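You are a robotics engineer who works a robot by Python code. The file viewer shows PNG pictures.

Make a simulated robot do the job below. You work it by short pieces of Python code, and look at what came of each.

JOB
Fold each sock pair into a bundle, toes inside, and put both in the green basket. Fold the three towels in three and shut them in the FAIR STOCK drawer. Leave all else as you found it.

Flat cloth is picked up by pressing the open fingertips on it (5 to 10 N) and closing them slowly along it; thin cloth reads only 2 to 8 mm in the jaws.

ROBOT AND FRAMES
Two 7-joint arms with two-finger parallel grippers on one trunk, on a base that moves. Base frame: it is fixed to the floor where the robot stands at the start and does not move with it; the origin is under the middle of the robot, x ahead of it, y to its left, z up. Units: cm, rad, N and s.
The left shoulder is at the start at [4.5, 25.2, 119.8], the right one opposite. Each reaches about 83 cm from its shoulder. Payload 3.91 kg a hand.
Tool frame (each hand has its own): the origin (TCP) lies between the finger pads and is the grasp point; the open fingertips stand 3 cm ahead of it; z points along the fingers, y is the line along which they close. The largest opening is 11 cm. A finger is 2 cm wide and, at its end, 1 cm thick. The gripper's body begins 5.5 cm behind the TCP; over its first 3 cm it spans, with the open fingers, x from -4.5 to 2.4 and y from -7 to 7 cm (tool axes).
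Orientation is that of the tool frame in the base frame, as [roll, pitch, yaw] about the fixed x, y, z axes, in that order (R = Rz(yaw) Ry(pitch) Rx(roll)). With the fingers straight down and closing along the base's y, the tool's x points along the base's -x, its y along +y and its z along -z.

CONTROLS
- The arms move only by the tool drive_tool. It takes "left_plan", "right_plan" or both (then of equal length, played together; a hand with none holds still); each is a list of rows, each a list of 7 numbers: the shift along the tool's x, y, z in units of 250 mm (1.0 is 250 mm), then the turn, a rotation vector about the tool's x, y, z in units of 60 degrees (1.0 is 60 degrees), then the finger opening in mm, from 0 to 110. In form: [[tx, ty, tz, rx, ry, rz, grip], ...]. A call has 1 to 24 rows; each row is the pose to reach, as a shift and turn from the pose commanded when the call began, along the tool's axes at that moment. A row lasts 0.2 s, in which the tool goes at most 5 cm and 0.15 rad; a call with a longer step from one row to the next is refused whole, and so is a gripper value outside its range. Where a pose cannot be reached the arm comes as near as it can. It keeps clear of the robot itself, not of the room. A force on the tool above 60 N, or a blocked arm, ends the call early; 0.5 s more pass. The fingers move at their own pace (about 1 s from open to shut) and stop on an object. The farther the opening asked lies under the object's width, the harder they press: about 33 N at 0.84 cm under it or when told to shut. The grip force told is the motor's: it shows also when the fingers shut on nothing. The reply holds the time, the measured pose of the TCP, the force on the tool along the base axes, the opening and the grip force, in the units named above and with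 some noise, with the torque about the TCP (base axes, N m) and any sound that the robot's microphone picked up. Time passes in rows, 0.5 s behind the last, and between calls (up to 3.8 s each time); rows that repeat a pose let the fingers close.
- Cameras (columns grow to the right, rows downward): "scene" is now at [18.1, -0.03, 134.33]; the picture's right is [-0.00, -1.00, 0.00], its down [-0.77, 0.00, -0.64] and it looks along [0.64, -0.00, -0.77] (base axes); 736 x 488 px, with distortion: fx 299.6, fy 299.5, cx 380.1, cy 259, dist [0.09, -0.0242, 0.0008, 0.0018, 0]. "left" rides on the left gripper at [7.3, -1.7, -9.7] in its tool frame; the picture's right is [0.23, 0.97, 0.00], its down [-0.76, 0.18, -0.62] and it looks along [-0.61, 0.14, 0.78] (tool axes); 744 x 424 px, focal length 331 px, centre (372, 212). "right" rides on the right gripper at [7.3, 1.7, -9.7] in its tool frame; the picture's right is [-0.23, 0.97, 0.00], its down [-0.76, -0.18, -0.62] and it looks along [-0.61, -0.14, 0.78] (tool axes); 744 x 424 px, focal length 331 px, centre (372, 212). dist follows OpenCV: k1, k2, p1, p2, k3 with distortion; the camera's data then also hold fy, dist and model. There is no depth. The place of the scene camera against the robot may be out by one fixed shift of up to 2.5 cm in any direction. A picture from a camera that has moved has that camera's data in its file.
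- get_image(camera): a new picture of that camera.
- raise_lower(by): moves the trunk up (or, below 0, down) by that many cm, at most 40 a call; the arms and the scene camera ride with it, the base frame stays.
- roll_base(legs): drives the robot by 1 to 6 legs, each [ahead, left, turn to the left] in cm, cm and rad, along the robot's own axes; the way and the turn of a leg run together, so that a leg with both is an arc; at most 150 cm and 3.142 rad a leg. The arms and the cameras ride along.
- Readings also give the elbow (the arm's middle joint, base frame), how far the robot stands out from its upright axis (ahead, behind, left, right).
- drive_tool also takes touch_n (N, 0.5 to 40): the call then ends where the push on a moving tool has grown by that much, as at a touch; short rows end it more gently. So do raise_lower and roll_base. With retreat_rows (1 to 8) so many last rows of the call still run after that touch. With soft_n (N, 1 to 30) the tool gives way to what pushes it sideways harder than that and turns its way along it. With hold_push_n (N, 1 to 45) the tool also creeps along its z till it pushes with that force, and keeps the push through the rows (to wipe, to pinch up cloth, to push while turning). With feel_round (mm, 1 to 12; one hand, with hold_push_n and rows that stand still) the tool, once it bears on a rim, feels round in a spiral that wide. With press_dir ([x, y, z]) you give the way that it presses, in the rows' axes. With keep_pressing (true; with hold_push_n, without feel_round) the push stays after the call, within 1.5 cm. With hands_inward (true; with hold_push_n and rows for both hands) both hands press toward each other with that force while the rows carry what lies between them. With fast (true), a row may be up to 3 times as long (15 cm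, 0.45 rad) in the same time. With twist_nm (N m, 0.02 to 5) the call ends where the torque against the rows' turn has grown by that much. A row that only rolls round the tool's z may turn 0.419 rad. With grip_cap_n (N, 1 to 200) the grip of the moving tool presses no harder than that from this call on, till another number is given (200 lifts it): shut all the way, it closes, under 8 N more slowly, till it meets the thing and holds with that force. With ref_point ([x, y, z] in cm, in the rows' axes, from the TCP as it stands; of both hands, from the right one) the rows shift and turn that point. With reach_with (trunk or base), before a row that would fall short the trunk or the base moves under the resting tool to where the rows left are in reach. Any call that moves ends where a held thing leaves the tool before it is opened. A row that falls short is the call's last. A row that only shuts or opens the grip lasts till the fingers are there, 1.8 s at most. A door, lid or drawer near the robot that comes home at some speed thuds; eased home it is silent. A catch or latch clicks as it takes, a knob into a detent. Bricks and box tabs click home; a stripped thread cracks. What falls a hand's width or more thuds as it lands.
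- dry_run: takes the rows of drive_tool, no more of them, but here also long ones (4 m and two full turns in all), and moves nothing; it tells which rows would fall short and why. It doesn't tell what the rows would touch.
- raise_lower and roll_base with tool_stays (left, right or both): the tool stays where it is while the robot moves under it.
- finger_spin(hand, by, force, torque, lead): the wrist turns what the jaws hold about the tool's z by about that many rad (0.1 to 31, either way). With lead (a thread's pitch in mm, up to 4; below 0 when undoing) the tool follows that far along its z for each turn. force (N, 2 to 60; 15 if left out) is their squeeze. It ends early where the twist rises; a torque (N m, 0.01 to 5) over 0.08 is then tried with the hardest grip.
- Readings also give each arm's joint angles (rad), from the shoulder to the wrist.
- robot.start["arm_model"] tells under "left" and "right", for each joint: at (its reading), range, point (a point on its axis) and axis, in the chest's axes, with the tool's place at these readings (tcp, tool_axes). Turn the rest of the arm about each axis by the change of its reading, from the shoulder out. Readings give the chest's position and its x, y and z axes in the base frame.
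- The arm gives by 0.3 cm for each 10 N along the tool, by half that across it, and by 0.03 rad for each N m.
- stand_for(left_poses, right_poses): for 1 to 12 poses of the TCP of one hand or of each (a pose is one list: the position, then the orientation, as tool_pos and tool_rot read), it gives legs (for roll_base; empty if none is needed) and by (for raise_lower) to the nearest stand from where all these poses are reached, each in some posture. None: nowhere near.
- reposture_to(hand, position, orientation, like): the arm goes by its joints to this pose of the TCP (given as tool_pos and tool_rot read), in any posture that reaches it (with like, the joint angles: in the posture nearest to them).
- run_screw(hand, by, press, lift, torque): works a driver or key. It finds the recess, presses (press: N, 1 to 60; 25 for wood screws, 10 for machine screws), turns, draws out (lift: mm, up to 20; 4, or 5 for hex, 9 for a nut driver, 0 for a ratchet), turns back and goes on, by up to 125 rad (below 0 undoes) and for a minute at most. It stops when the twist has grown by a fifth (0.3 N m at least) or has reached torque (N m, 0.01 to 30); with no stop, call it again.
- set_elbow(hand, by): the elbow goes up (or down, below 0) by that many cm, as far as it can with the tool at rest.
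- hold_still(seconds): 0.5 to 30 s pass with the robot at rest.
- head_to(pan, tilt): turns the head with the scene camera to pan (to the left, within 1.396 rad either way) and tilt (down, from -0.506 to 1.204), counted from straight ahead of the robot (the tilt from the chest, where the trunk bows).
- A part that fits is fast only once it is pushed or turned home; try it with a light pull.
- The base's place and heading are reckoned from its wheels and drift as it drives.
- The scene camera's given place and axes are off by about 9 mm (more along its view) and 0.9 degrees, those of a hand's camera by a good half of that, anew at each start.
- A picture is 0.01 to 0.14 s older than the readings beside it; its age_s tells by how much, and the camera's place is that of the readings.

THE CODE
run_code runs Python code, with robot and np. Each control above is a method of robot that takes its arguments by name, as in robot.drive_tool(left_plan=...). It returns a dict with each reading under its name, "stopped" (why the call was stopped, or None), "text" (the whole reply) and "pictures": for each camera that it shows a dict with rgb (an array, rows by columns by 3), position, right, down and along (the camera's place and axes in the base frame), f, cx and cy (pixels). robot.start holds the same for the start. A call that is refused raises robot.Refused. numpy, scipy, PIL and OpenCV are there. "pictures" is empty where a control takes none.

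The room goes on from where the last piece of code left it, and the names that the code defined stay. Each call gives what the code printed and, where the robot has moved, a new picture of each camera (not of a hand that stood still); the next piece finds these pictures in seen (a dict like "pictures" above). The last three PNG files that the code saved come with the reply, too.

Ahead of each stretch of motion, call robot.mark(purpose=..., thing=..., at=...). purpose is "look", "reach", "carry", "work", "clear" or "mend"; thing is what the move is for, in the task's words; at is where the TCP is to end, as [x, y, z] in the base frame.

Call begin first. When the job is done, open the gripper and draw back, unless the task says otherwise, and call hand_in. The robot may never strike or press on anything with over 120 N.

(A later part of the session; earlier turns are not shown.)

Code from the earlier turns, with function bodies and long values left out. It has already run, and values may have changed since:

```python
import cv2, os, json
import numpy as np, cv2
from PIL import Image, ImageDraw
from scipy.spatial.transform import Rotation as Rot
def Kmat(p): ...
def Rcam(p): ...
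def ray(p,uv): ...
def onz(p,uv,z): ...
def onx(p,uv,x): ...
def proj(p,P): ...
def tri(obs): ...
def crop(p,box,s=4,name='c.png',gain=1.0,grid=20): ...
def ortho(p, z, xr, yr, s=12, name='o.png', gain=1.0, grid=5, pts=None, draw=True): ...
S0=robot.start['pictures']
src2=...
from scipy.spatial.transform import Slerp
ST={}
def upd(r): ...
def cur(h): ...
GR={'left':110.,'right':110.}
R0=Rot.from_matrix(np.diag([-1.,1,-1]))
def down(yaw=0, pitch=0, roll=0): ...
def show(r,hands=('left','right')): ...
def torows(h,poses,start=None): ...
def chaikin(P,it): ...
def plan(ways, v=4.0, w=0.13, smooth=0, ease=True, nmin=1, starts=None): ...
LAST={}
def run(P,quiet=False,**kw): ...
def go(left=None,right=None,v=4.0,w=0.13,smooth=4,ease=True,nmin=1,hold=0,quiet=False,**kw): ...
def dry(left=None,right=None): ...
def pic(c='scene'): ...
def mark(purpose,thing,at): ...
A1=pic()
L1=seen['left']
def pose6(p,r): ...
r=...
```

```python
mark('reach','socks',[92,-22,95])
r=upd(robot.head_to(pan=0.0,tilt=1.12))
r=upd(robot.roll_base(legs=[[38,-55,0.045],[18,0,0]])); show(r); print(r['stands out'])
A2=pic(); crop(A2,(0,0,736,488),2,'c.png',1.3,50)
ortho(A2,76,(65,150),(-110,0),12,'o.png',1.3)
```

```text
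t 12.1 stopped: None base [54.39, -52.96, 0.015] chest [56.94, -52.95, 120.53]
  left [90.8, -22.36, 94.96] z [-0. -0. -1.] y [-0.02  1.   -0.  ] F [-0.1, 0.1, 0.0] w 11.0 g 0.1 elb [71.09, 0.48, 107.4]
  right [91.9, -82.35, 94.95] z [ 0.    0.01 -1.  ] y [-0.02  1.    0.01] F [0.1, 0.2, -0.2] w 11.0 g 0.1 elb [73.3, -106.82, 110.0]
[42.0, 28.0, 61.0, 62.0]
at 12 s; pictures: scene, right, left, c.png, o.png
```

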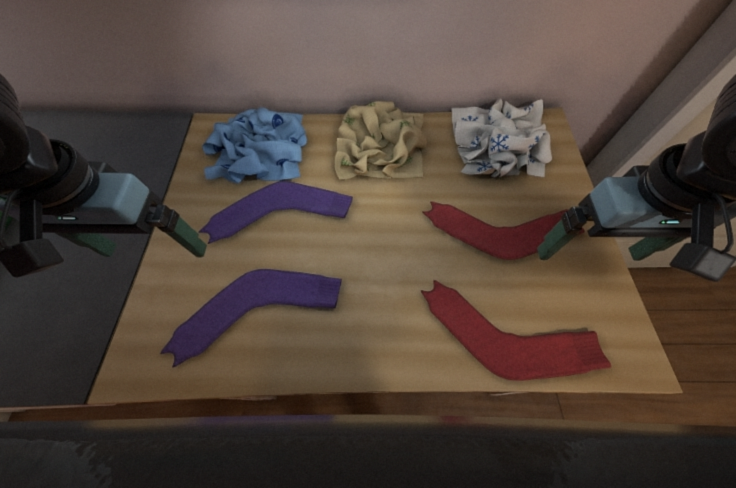

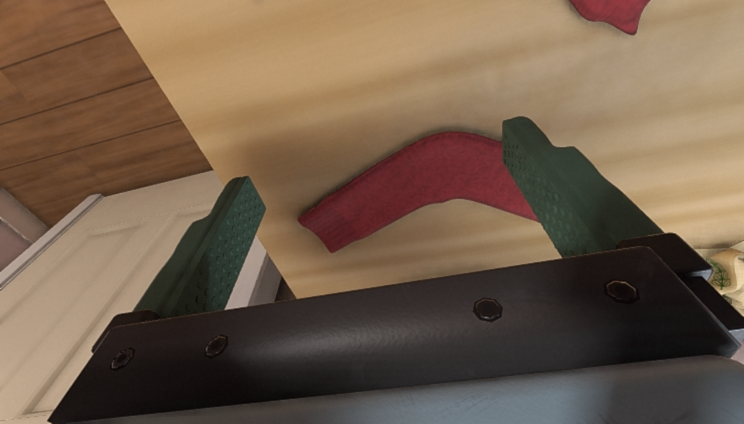

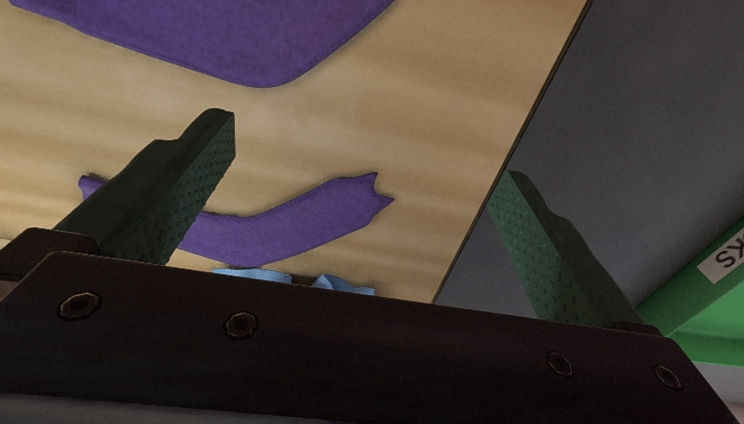

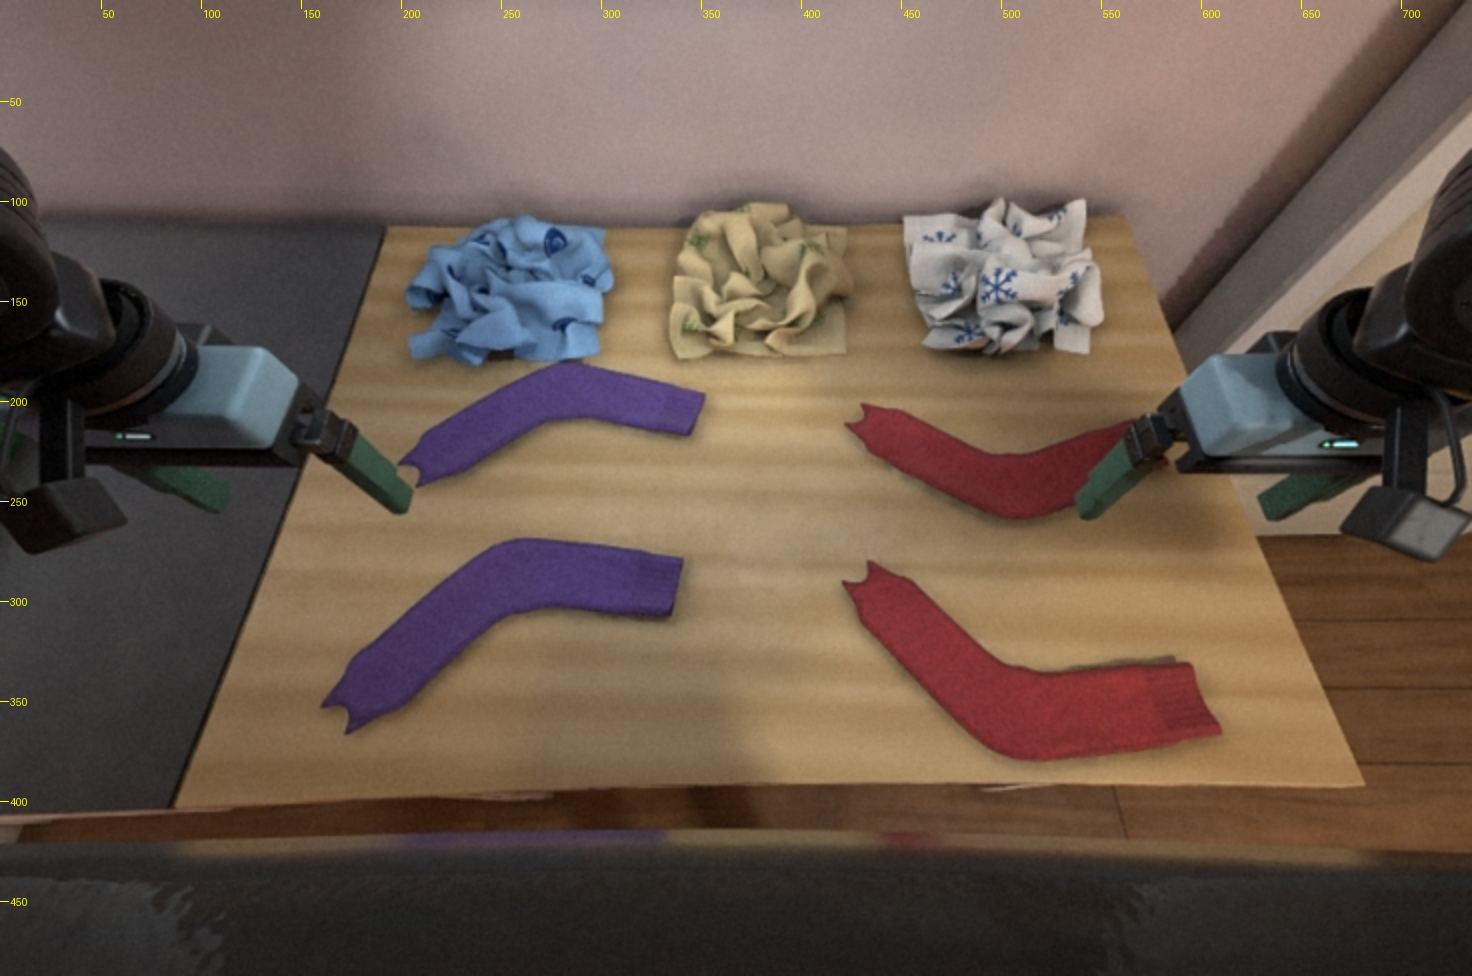

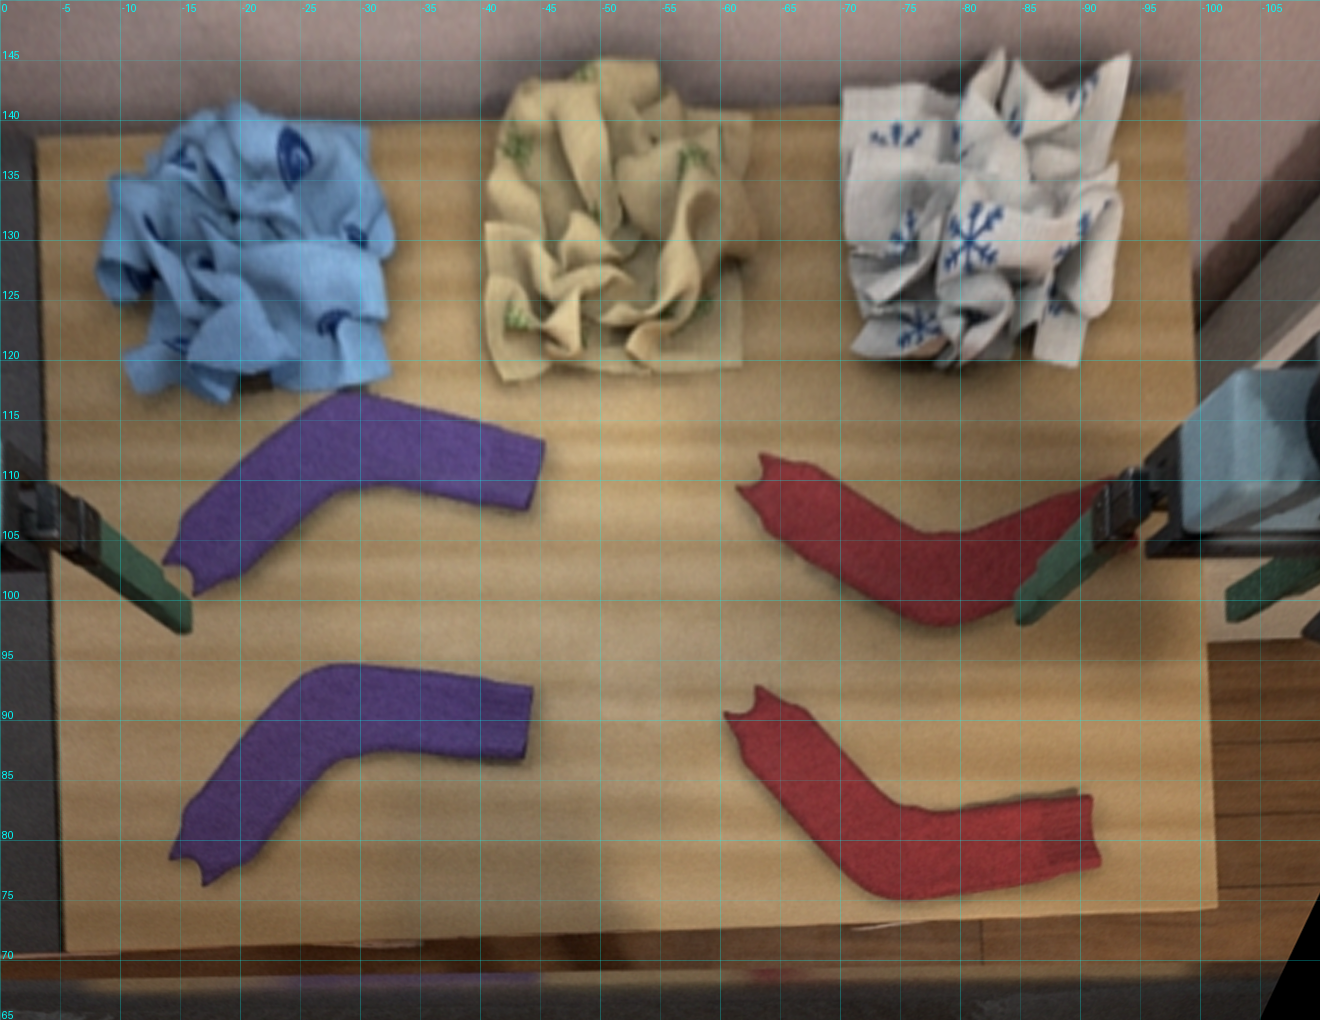

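```python
L2=pic('left'); R2=pic('right')
print('purple toe a',tri([(A2,[208.5,243]),(L2,[377,172])]))
print('purple toe b',tri([(A2,[198,231.5]),(L2,[394,199])]))
print('purple cuff',tri([(A2,[344,217]),(L2,[81,176])]))
print('red toe',tri([(A2,[433.5,279.5]),(R2,[635,35])]))
# fingertips projection check
def tipsP(h,w=None):
    p,r=cur(h); w=ST[h+'_width'] if w is None else w
    return np.array([p+r.apply([sx,sy*(w/2+t),3]) for sy in(-1,1) for sx in(-1,1) for t in(0,1)])
im=crop(A2,(60,180,260,300),6,'c.png',1.8)
d=ImageDraw.Draw(im)
for u,v in proj(A2,tipsP('left')): d.ellipse([(u-60+.5)*6-2,(v-180+.5)*6-2,(u-60+.5)*6+2,(v-180+.5)*6+2],fill=(255,0,0))
im2=crop(A2,(500,180,700,300),6,'c2.png',1.8); d=ImageDraw.Draw(im2)
for u,v in proj(A2,tipsP('right')): d.ellipse([(u-500+.5)*6-2,(v-180+.5)*6-2,(u-500+.5)*6+2,(v-180+.5)*6+2],fill=(255,255,0))
I=Image.new('RGB',(1200,1440)); I.paste(im,(0,0)); I.paste(im2,(0,720)); I.save('c.png'); os.remove('c2.png')
crop(A2,(190,90,570,200),4,'t.png',1.3)
```

```text
purple toe a (array([ 96.85, -20.38,  82.25]), [0.11254068517435414, 0.11254068517437558])
purple toe b (array([ 98.69, -18.46,  83.  ]), [0.23652763335025856, 0.23652763335029078])
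purple cuff (array([104.51, -44.65,  80.47]), [0.062121451009662494, 0.062121451009640734])
red toe (array([ 92.93, -62.72,  77.43]), [0.5135959663058808, 0.5135959663058923])
at 12 s; pictures: c.png, t.png
```

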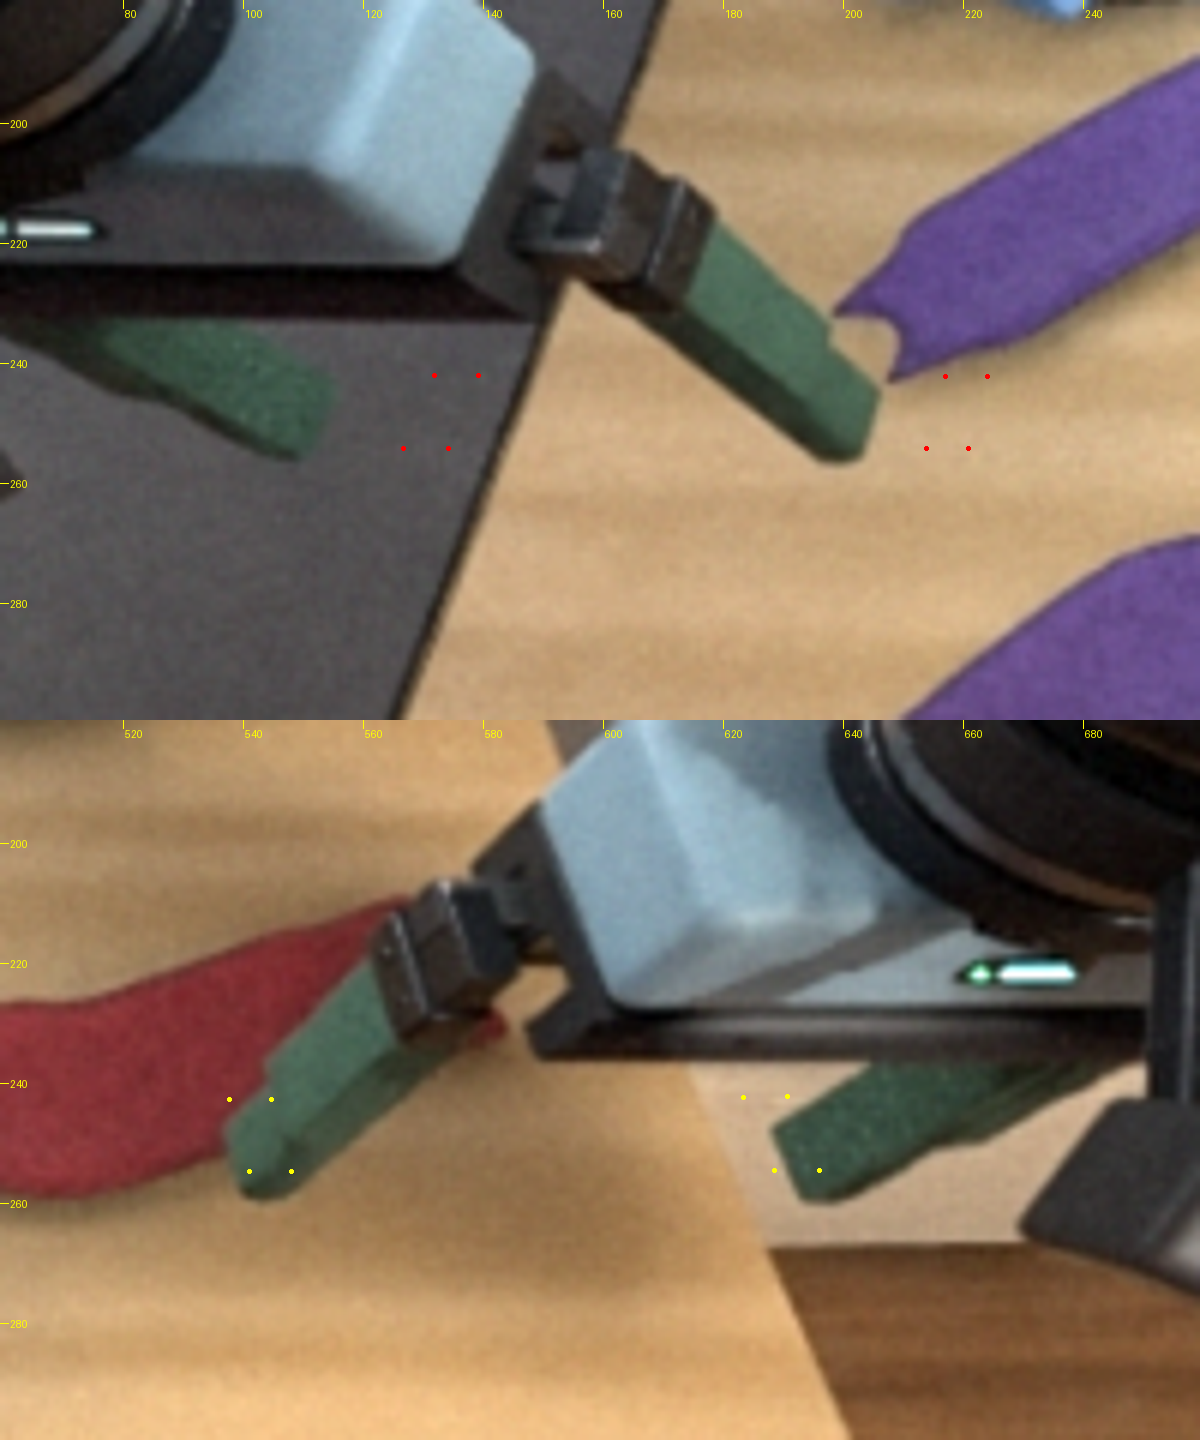

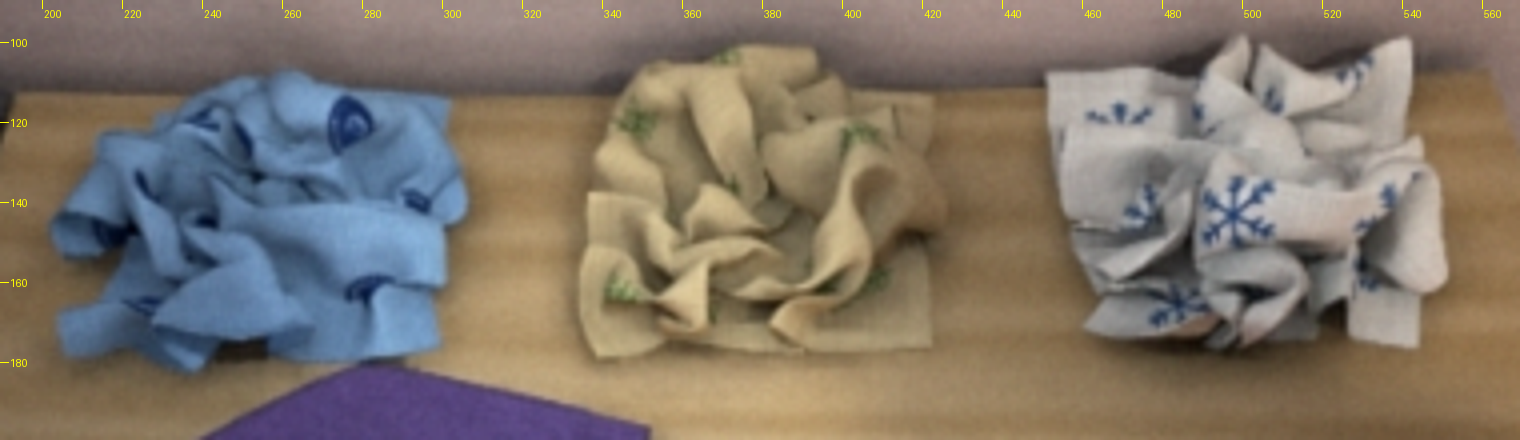

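```python
def over(p,box,s,pts,gain=1.6,grid=20):
    im=crop(p,box,s,'tmp.bmp',gain,grid); d=ImageDraw.Draw(im)
    for u,v in pts:
        X=(u-box[0]+.5)*s;Y=(v-box[1]+.5)*s; d.ellipse([X-2,Y-2,X+2,Y+2],fill=(255,255,0))
    return im
def sheet(ims,name,cols=2):
    w=max(i.size[0] for i in ims);h=max(i.size[1] for i in ims); rows=(len(ims)+cols-1)//cols
    I=Image.new('RGB',(w*cols,h*rows))
    for k,i in enumerate(ims): I.paste(i,((k%cols)*w,(k//cols)*h))
    I.save(name)
tl=proj(L2,tipsP('left')); tr=proj(R2,tipsP('right'))
print(tl,tr)
sheet([over(L2,(180,90,280,190),7,tl,2.2),over(L2,(460,150,560,250),7,tl,2.2),over(R2,(200,150,300,250),7,tr,2.2),over(R2,(470,100,570,200),7,tr,2.2)],'c.png')
sheet([over(L2,(340,150,420,230),6,[],1.5,10),over(L2,(60,150,140,230),6,[],1.5,10),over(R2,(280,190,360,270),6,[],1.5,10),over(R2,(590,0,670,80),6,[],1.5,10),over(A2,(330,180,370,220),12,[],1.5,10),over(A2,(410,270,450,310),12,[],1.5,10)],'c2.png',3)
sheet([over(S0['scene'],(110,330,250,400),7,[],2.2,10),over(S0['scene'],(370,200,510,270),7,[],2.2,10)],'c3.png',1)
```

```text
[[243.04 161.33]
 [219.21 156.72]
 [242.59 118.55]
 [216.53 113.05]
 [477.13 206.57]
 [496.15 210.25]
 [495.94 172.07]
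 [516.33 176.37]] [[265.17 204.32]
 [246.2  208.  ]
 [246.36 169.7 ]
 [226.03 174.01]
 [498.14 159.1 ]
 [521.81 154.5 ]
 [498.38 116.31]
 [524.24 110.84]]
at 12 s; pictures: c.png, c2.png, c3.png
```

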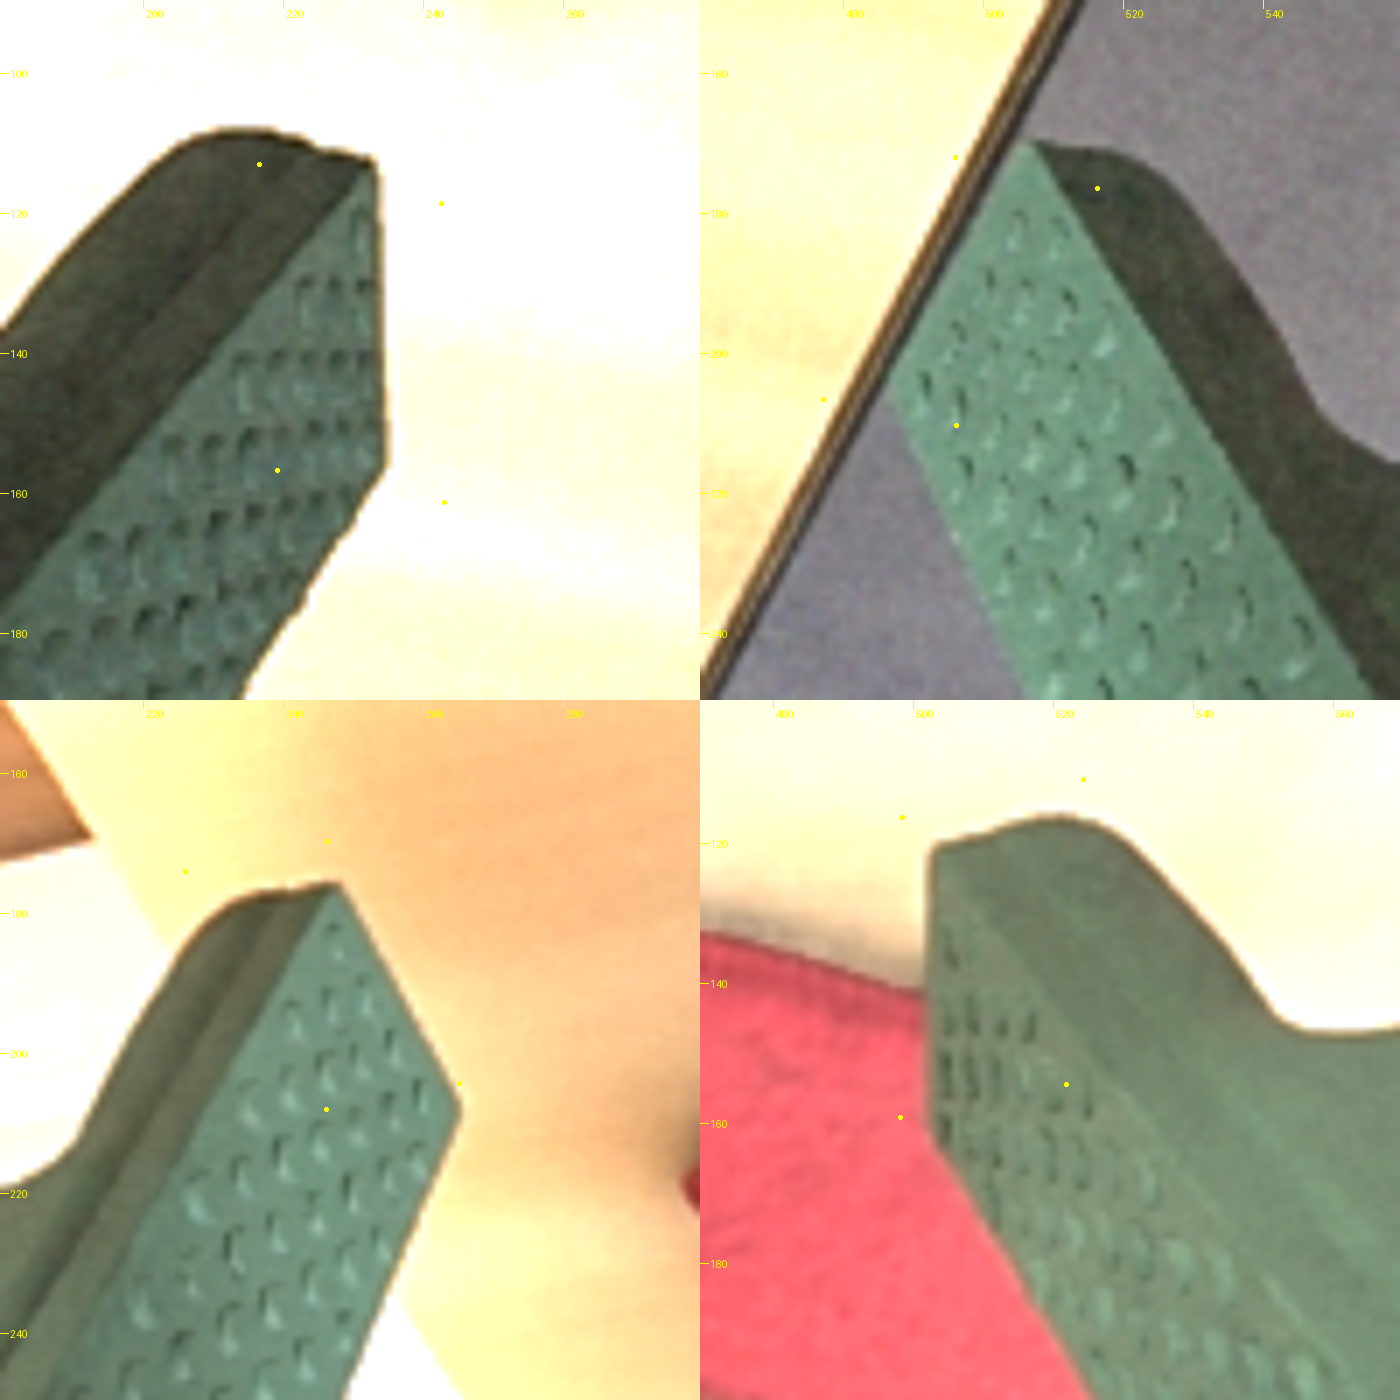

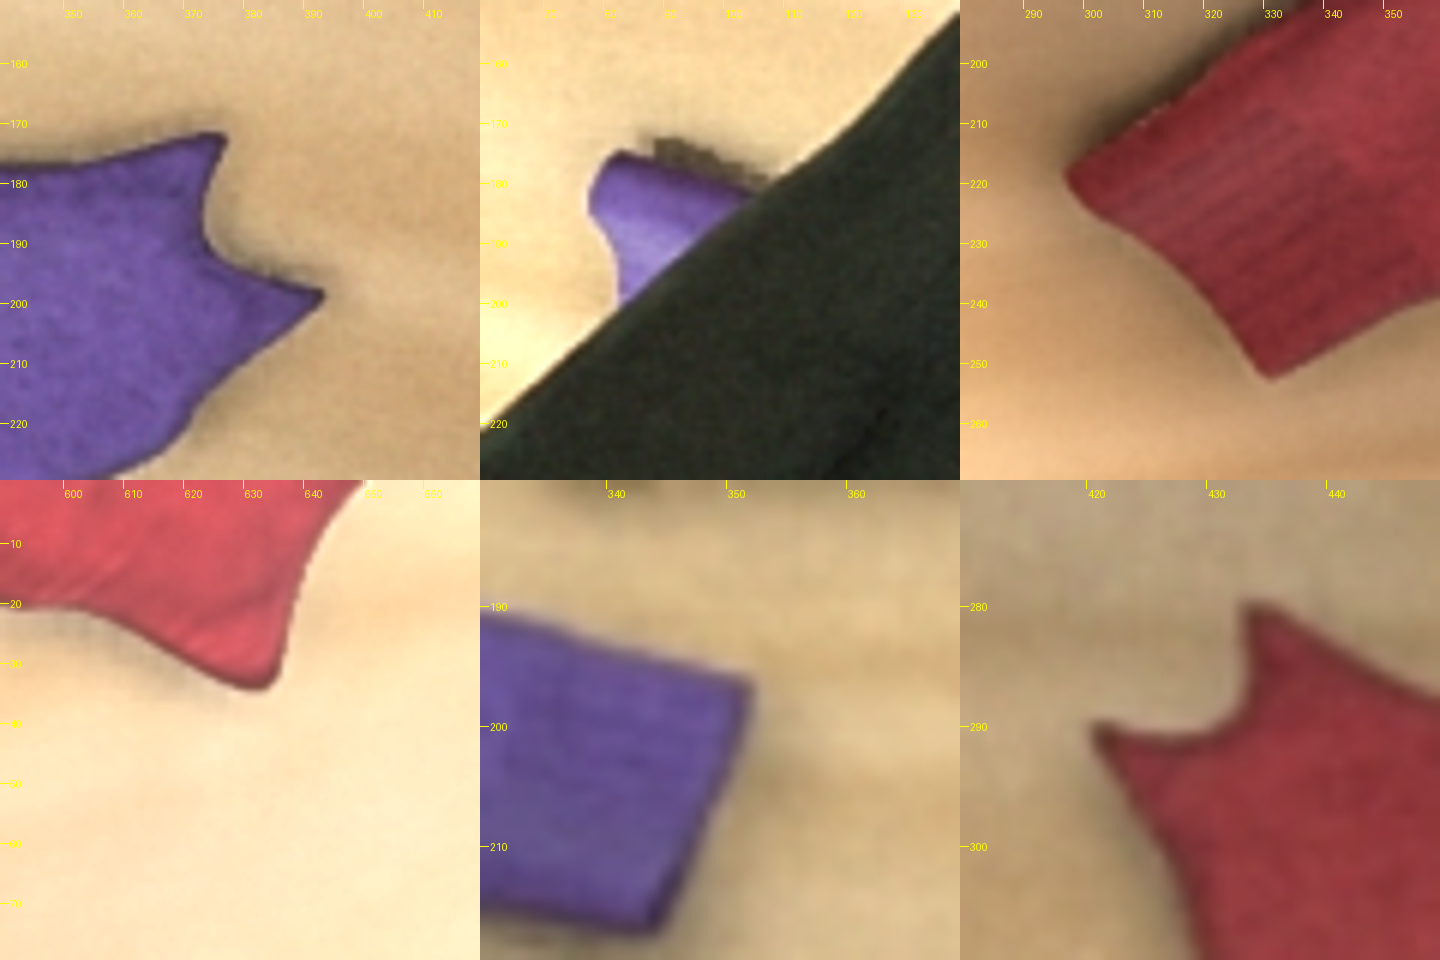

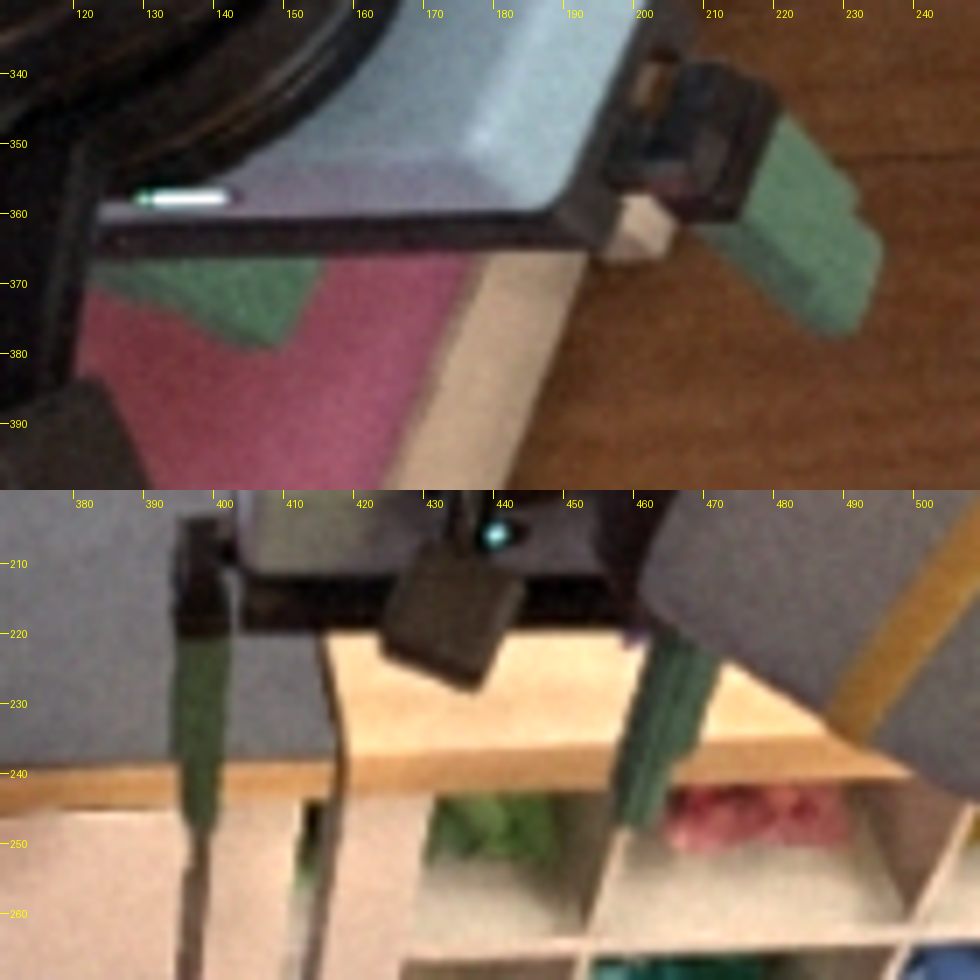

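```python
from scipy.optimize import least_squares
def corr(p,x,kind):
    q=dict(p); Rc=Rcam(p)
    Rn=Rc@Rot.from_rotvec(x[:3]).as_matrix()
    pos=np.array(p['position'],float)+Rc@x[3:6]
    if kind=='scene':
        h=np.arctan2(-p['right'][0]*-1,-p['right'][1])  # not used
        pos=pos+x[6:9]
    q.update(position=pos,right=Rn[:,0],down=Rn[:,1],along=Rn[:,2]); return q
def tp(pose,loc): return pose[0]+pose[1].apply(loc)
PL,PR=cur('left'),cur('right')
SL=(np.array(robot.start['left_tool_pos']),Rot.from_euler('xyz',robot.start['left_tool_rot']))
SR=(np.array(robot.start['right_tool_pos']),Rot.from_euler('xyz',robot.start['right_tool_rot']))
KN=[] # (cam, pic, world point, uv, sigma)
for loc,uv in [((-1,-5.5,3),(235,156)),((1,-5.5,3),(233.3,112.3)),((-1,5.5,3),(484.8,204.2)),((1,5.5,3),(506,169.6))]: KN.append(('left',L2,tp(PL,loc),uv,1.5))
for loc,uv in [((-1,-5.5,3),(265.5,208)),((1,-5.5,3),(247.7,175.5)),((-1,5.5,3),(502,161.5)),((1,5.5,3),(502.5,120.7))]: KN.append(('right',R2,tp(PR,loc),uv,1.5))
for loc,uv in [((-1,5.5,3),(115.5,244.5)),((1,5.5,3),(109.5,256)),((-1,-6.4,2.9),(206.5,245)),((1,-6.4,2.9),(202.5,256.5))]: KN.append(('scene',A2,tp(PL,loc),uv,2))
for loc,uv in [((-1,-5.5,3),(628,248)),((1,-5.5,3),(633,260)),((-1,6.4,2.9),(536.5,248)),((1,6.4,2.9),(540.5,259.5))]: KN.append(('scene',A2,tp(PR,loc),uv,2))
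for loc,uv in [((1,5.5,3),(150,379.5)),((-1,-6.4,2.9),(236,365)),((1,-6.4,2.9),(231.5,378))]: KN.append(('scene',S0['scene'],tp(SL,loc),uv,2))
for loc,uv in [((1,6,3),(397.7,248.5)),((1,-6,3),(460,248.3))]: KN.append(('scene',S0['scene'],tp(SR,loc),uv,2))
PAIR=[('left',L2,(377,171.5),A2,(207.5,243.3),.4),('left',L2,(393.6,198.5),A2,(198.3,232),.4),('left',L2,(80,175.5),A2,(344,217.3),.4),
      ('right',R2,(634,34),A2,(433,279.3),.4),('right',R2,(297,218.5),A2,(583.5,231),.4)]
LINES=[('left',L2,[(588,0),(432,302)],A2,[(192,114),(86,403)]),('right',R2,[(103,0),(298,297)],A2,[(563,108),(682,393)])]
def split(x): return {'scene':x[:9],'left':x[9:15],'right':x[15:21]},x[21]
ZOBS=[]
def res(x):
    C,z=split(x); out=[]
    for c,p,P,uv,s in KN: out+=list((proj(corr(p,C[c],c),P)-uv)/s)
    for c,p,uv,a,uva,dz in PAIR: out+=list((onz(corr(p,C[c],c),uv,z+dz)-onz(corr(a,C['scene'],'scene'),uva,z+dz))[:2]/0.35)
    for c,p,uv,a,uva in LINES:
        Q=onz(corr(a,C['scene'],'scene'),uva,z)[:,:2]; n=np.array([Q[1,1]-Q[0,1],Q[0,0]-Q[1,0]]); n/=np.linalg.norm(n)
        out+=list((onz(corr(p,C[c],c),uv,z)[:,:2]-Q[0])@n/0.5)
    out+=list(C['scene'][:3]/0.01)+list(C['scene'][3:6]/0.6)+list(C['scene'][6:]/1.4)
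    for c in('left','right'): out+=list(C[c][:3]/0.006)+list(C[c][3:]/0.4)
    for zz in ZOBS: out.append((z-zz)/0.2)
    return np.array(out)
x0=np.zeros(22);x0[21]=77
sol=least_squares(res,x0); CAL,ZT=split(sol.x)
np.set_printoptions(precision=3)
print(CAL,ZT); print(sol.fun.round(1)); print('sd z',np.sqrt(np.linalg.inv(sol.jac.T@sol.jac)[21,21]))
np.set_printoptions(precision=2)
def cpic(c='scene'): return corr(pic(c),CAL[c],c)
A2c=corr(A2,CAL['scene'],'scene')
ortho(A2c,ZT+.4,(65,150),(-110,0),12,'o.png',1.3)
print(onz(A2c,[[192,114],[86,403],[563,108],[682,393]],ZT))
```

```text
{'scene': array([ 0.   , -0.002, -0.006,  0.177, -0.258,  0.891,  0.948, -1.172, -1.029]), 'left': array([-0.003, -0.001,  0.001, -0.035, -0.016,  0.914]), 'right': array([-0.001, -0.002,  0.003, -0.07 , -0.215,  0.141])} 77.93953908993613
[ 0.2  0.8  0.4 -0.9 -0.2  0.8 -0.5 -0.7  0.7  0.4 -0.1 -0.9 -0.1  0.9 -0.2 -0.5  0.8 -0.1  0.8  0.6 -0.4 -0.2 -0.3  0.4 -0.3 -0.1 -0.1  0.4  0.8 -0.4  0.5
  0.2 -0.1  0.  -0.7 -0.5 -0.6 -0.5  0.2 -1.   0.  -0.9 -0.6  0.5 -0.4  0.2 -0.2 -0.4 -0.  -0.3  0.2  0.4 -0.2 -0.1  0.2  0.9  0.  -0.2 -0.6  0.3 -0.4  1.5
  0.7 -0.8 -0.7 -0.6 -0.1  0.1 -0.1 -0.   2.3 -0.2 -0.4  0.4 -0.2 -0.5  0.4]
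sd z 0.28069335275552143
[[134.84  -6.96  77.94]
 [ 72.02  -9.88  77.94]
 [139.18 -96.77  77.94]
 [ 75.87 -99.58  77.94]]
at 12 s; pictures: o.png
```

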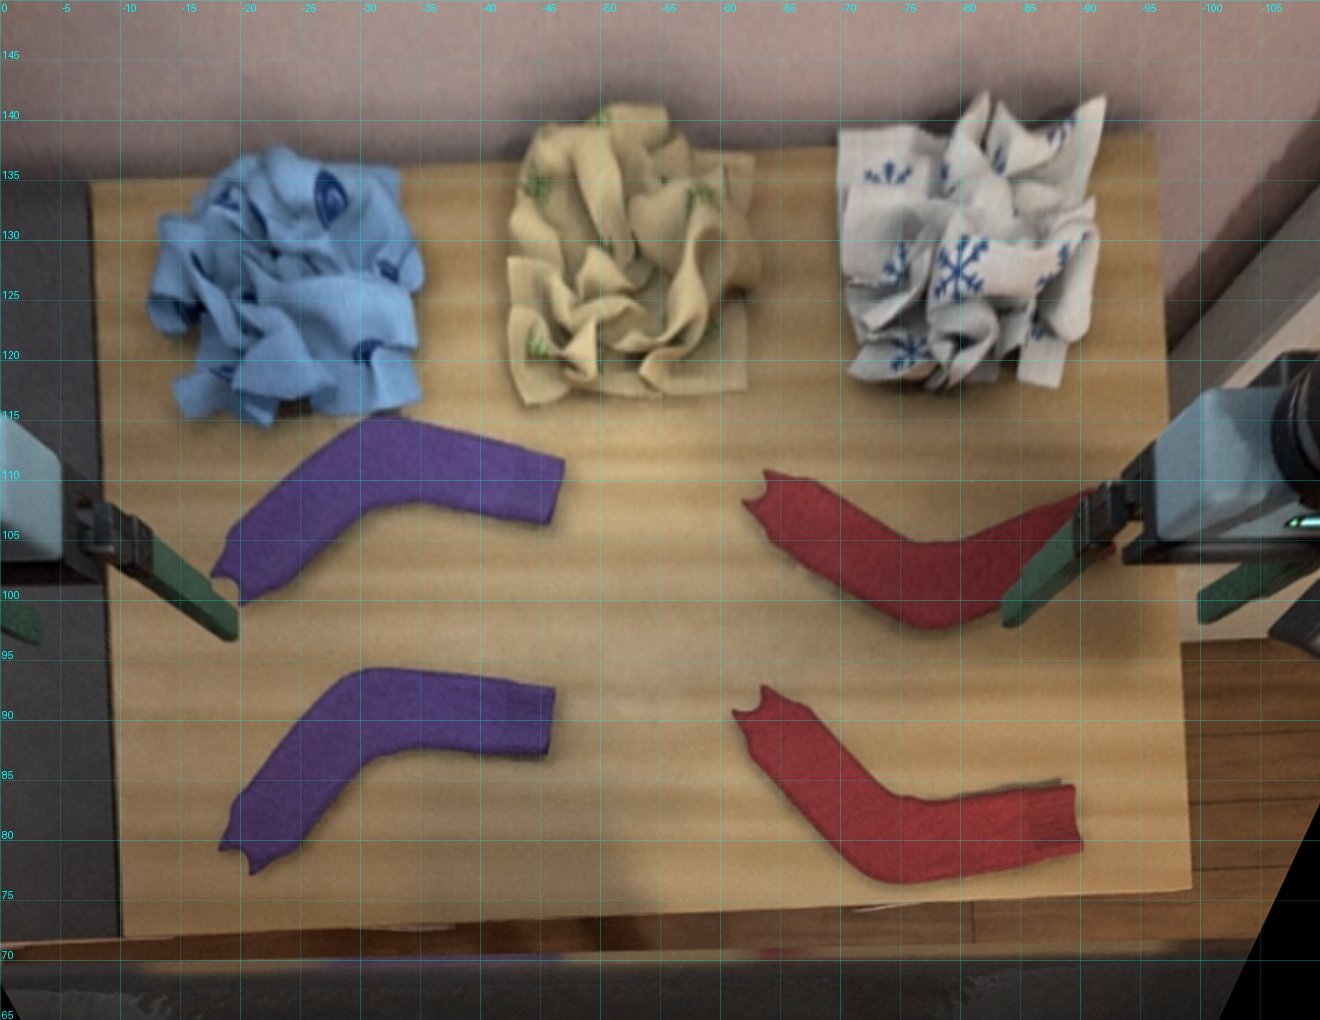

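```python
ZT=77.95
def maskpts(p,z,xr,yr,fn,s=8,minarea=15):
    a=ortho(p,z,xr,yr,s,None,draw=False); hsv=cv2.cvtColor(cv2.GaussianBlur(a,(5,5),0),cv2.COLOR_RGB2HSV).astype(int)
    m=fn(hsv[...,0],hsv[...,1],hsv[...,2]).astype(np.uint8)
    m=cv2.morphologyEx(m,cv2.MORPH_OPEN,np.ones((3,3),np.uint8))
    n,lab,st,_=cv2.connectedComponentsWithStats(m); out=[]
    for i in range(1,n):
        if st[i,4]/s/s>minarea:
            r,c=np.nonzero(lab==i); out.append(np.c_[xr[1]-(r+.5)/s,yr[1]-(c+.5)/s])
    return out
purple=lambda h,s,v:(h>120)&(h<150)&(s>70)
red=lambda h,s,v:((h>168)|(h<4))&(s>120)
PP=sorted(maskpts(A2c,ZT+.5,(72,120),(-55,-10),purple),key=lambda q:q[:,0].mean())
def sockfit(Q):
    # two straight pieces with a knee; returns toe, heel, cuff on the centre line (toe = larger y)
    y=Q[:,1]; lo,hi=y.min(),y.max()
    def axis(q):
        c=q.mean(0); d=np.linalg.svd(q-c,full_matrices=False)[2][0]; return c,d*np.sign(d[1])
    ym=(lo+hi)/2; A=Q[y>ym]; B=Q[y<=ym]
    for _ in range(6):
        ca,da=axis(A); cb,db=axis(B)
        t=np.linalg.solve(np.c_[da,-db],cb-ca); H=ca+t[0]*da
        bis=(da+db)/np.linalg.norm(da+db)
        sa=(Q-H)@da; sb=(Q-H)@db; side=(Q-H)@bis
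        A=Q[(side>0)&(sa>2.0)]; B=Q[(side<0)&(sb<-2.0)]
    T=H+da*np.percentile(sa[side>0],99.7); C=H+db*np.percentile(sb[side<0],0.7)
    return T,H,C
SK={}
for nm,Q in zip(('pn','pf'),PP):
    T,H,C=SK[nm]=sockfit(Q); print(nm,len(Q)/64,T,H,C,np.linalg.norm(T-H),np.linalg.norm(C-H),np.degrees(np.arctan2(*(H-T)[::-1])),np.degrees(np.arctan2(*(H-C)[::-1])))
RR=sorted(maskpts(A2c,ZT+.5,(72,120),(-98,-55),red),key=lambda q:q[:,0].mean())
for nm,Q in zip(('rn','rf'),RR):
    T,H,C=SK[nm]=sockfit(Q); print(nm,len(Q)/64,T,H,C,np.linalg.norm(T-H),np.linalg.norm(C-H),np.degrees(np.arctan2(*(H-T)[::-1])),np.degrees(np.arctan2(*(H-C)[::-1])))
def unit(v): v=np.array(v,float); return v/np.linalg.norm(v)
def ang(v): return float(np.degrees(np.arctan2(v[1],v[0])))
def ends(sk,st=4.0,sc=2.8):
    T,H,C=sk; return (T+unit(H-T)*st,ang(H-T)),(C+unit(H-C)*sc,ang(H-C))
ZC=ZT+3.0
(a,ya),(b,yb)=ends(SK['pf']); (a2,ya2),(b2,yb2)=ends(SK['pn']); print(a,ya,b,yb,a2,ya2,b2,yb2)
r=dry(left=[([*a,ZC+5],down(ya)),([*a,ZC],down(ya)),([*a,ZC+10],down(ya)),([*a2,ZC],down(ya2))],right=[([*b,ZC+5],down(yb)),([*b,ZC],down(yb)),([*b,ZC+10],down(yb)),([*b2,ZC],down(yb2))])
```

```text
pn 188.015625 [ 78.75 -20.05] [ 91.05 -30.25] [ 89.93 -45.73] 15.980606710572712 15.518374076313151 -39.65718722638664 85.83475962369474
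pf 187.390625 [101.42 -19.22] [112.04 -31.09] [108.98 -46.25] 15.919316903716684 15.468322848555129 -48.161321075468855 78.59006673084292
rn 188.890625 [ 91.2  -62.76] [ 79.42 -73.87] [ 81.67 -89.37] 16.199822027253276 15.661256927960371 -136.66786769767074 98.26076068306683
rf 154.71875 [108.81 -63.41] [ 99.98 -77.9 ] [107.96 -89.3 ] 16.971050646586896 13.912750681449001 -121.34232224268493 125.01393579446332
[104.08 -22.2 ] -48.161321075468855 [109.53 -43.5 ] 78.59006673084292 [ 81.83 -22.61] -39.65718722638664 [ 90.13 -42.94] 85.83475962369474
right hand would fall short: row 2 (row 2: the arm would meet the robot's body; short by 2.5 cm and 0.0 rad; another posture of the arm reaches the last pose; with reach_with the robot looks for a place from which the rows are in reach)
at 12 s; pictures: scene
```

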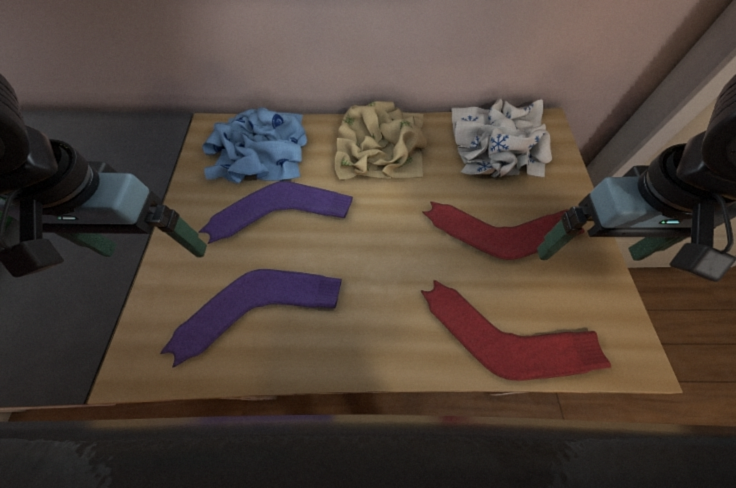

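```python
def tcp_at(xy,r,z=None):
    # TCP such that the lowest fingertip edge is at height z (table) under point xy
    z=ZT if z is None else z
    M=r.as_matrix(); tip=np.r_[xy[:2],z+abs(M[2,0])*1.0]
    return tip-3*M[:,2]
for pt in (10,15,20):
    rb=down(yb,pt); rb2=down(yb2,pt)
    r=dry(right=[(tcp_at(b,rb)+[0,0,5],rb),(tcp_at(b,rb),rb),(tcp_at(b,rb)+[0,0,10],rb),(tcp_at(b2,rb2),rb2)])
```

```text
every row is in reach
every row is in reach
every row is in reach
at 12 s; pictures: scene
```

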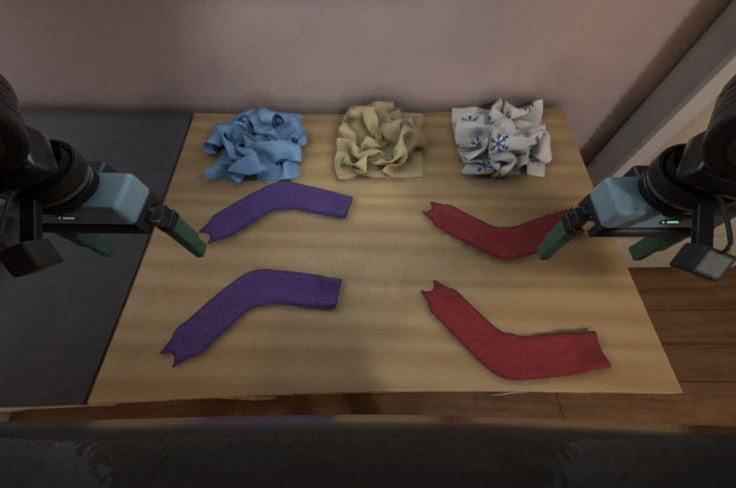

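```python
ra,rb=down(ya,10),down(yb,12)
pa,pb=tcp_at(a,ra),tcp_at(b,rb)
mark('reach','purple sock',pa)
r=go(left=[(pa+[-3,0,9],ra,50),(pa+[0,0,3],ra,44)],right=[(pb+[-3,-4,9],rb,50),(pb+[0,0,3],rb,40)])
Lp,Rp=cpic('left'),cpic('right')
sheet([over(Lp,(0,0,744,424),1.5,proj(Lp,[[*a,ZT+.4],[*SK['pf'][0],ZT+.4],[*SK['pf'][1],ZT+.4]]),1.2,50),over(Rp,(0,0,744,424),1.5,proj(Rp,[[*b,ZT+.4],[*SK['pf'][2],ZT+.4],[*SK['pf'][1],ZT+.4]]),1.2,50)],'c.png',1)
```

```text
t 15.5 stopped: None base [54.43, -52.96, 0.015] chest [56.92, -52.94, 120.56]
  left [103.75, -21.8, 84.08] z [ 0.12 -0.13 -0.98] y [0.75 0.67 0.  ] F [0.0, 0.0, -0.1] w 4.51 g 0.0 elb [74.9, -3.82, 103.5]
  right [109.4, -44.11, 84.05] z [ 0.04  0.21 -0.98] y [-0.98  0.19 -0.  ] F [0.0, 0.1, 1.0] w 3.92 g 0.1 elb [88.79, -71.51, 105.7]
  | left joints allow a turn about the tool's z of: [2.793, -4.363] | right joints allow a turn about the tool's z of: [3.665, -2.618]
at 16 s; pictures: scene, right, left, c.png
```

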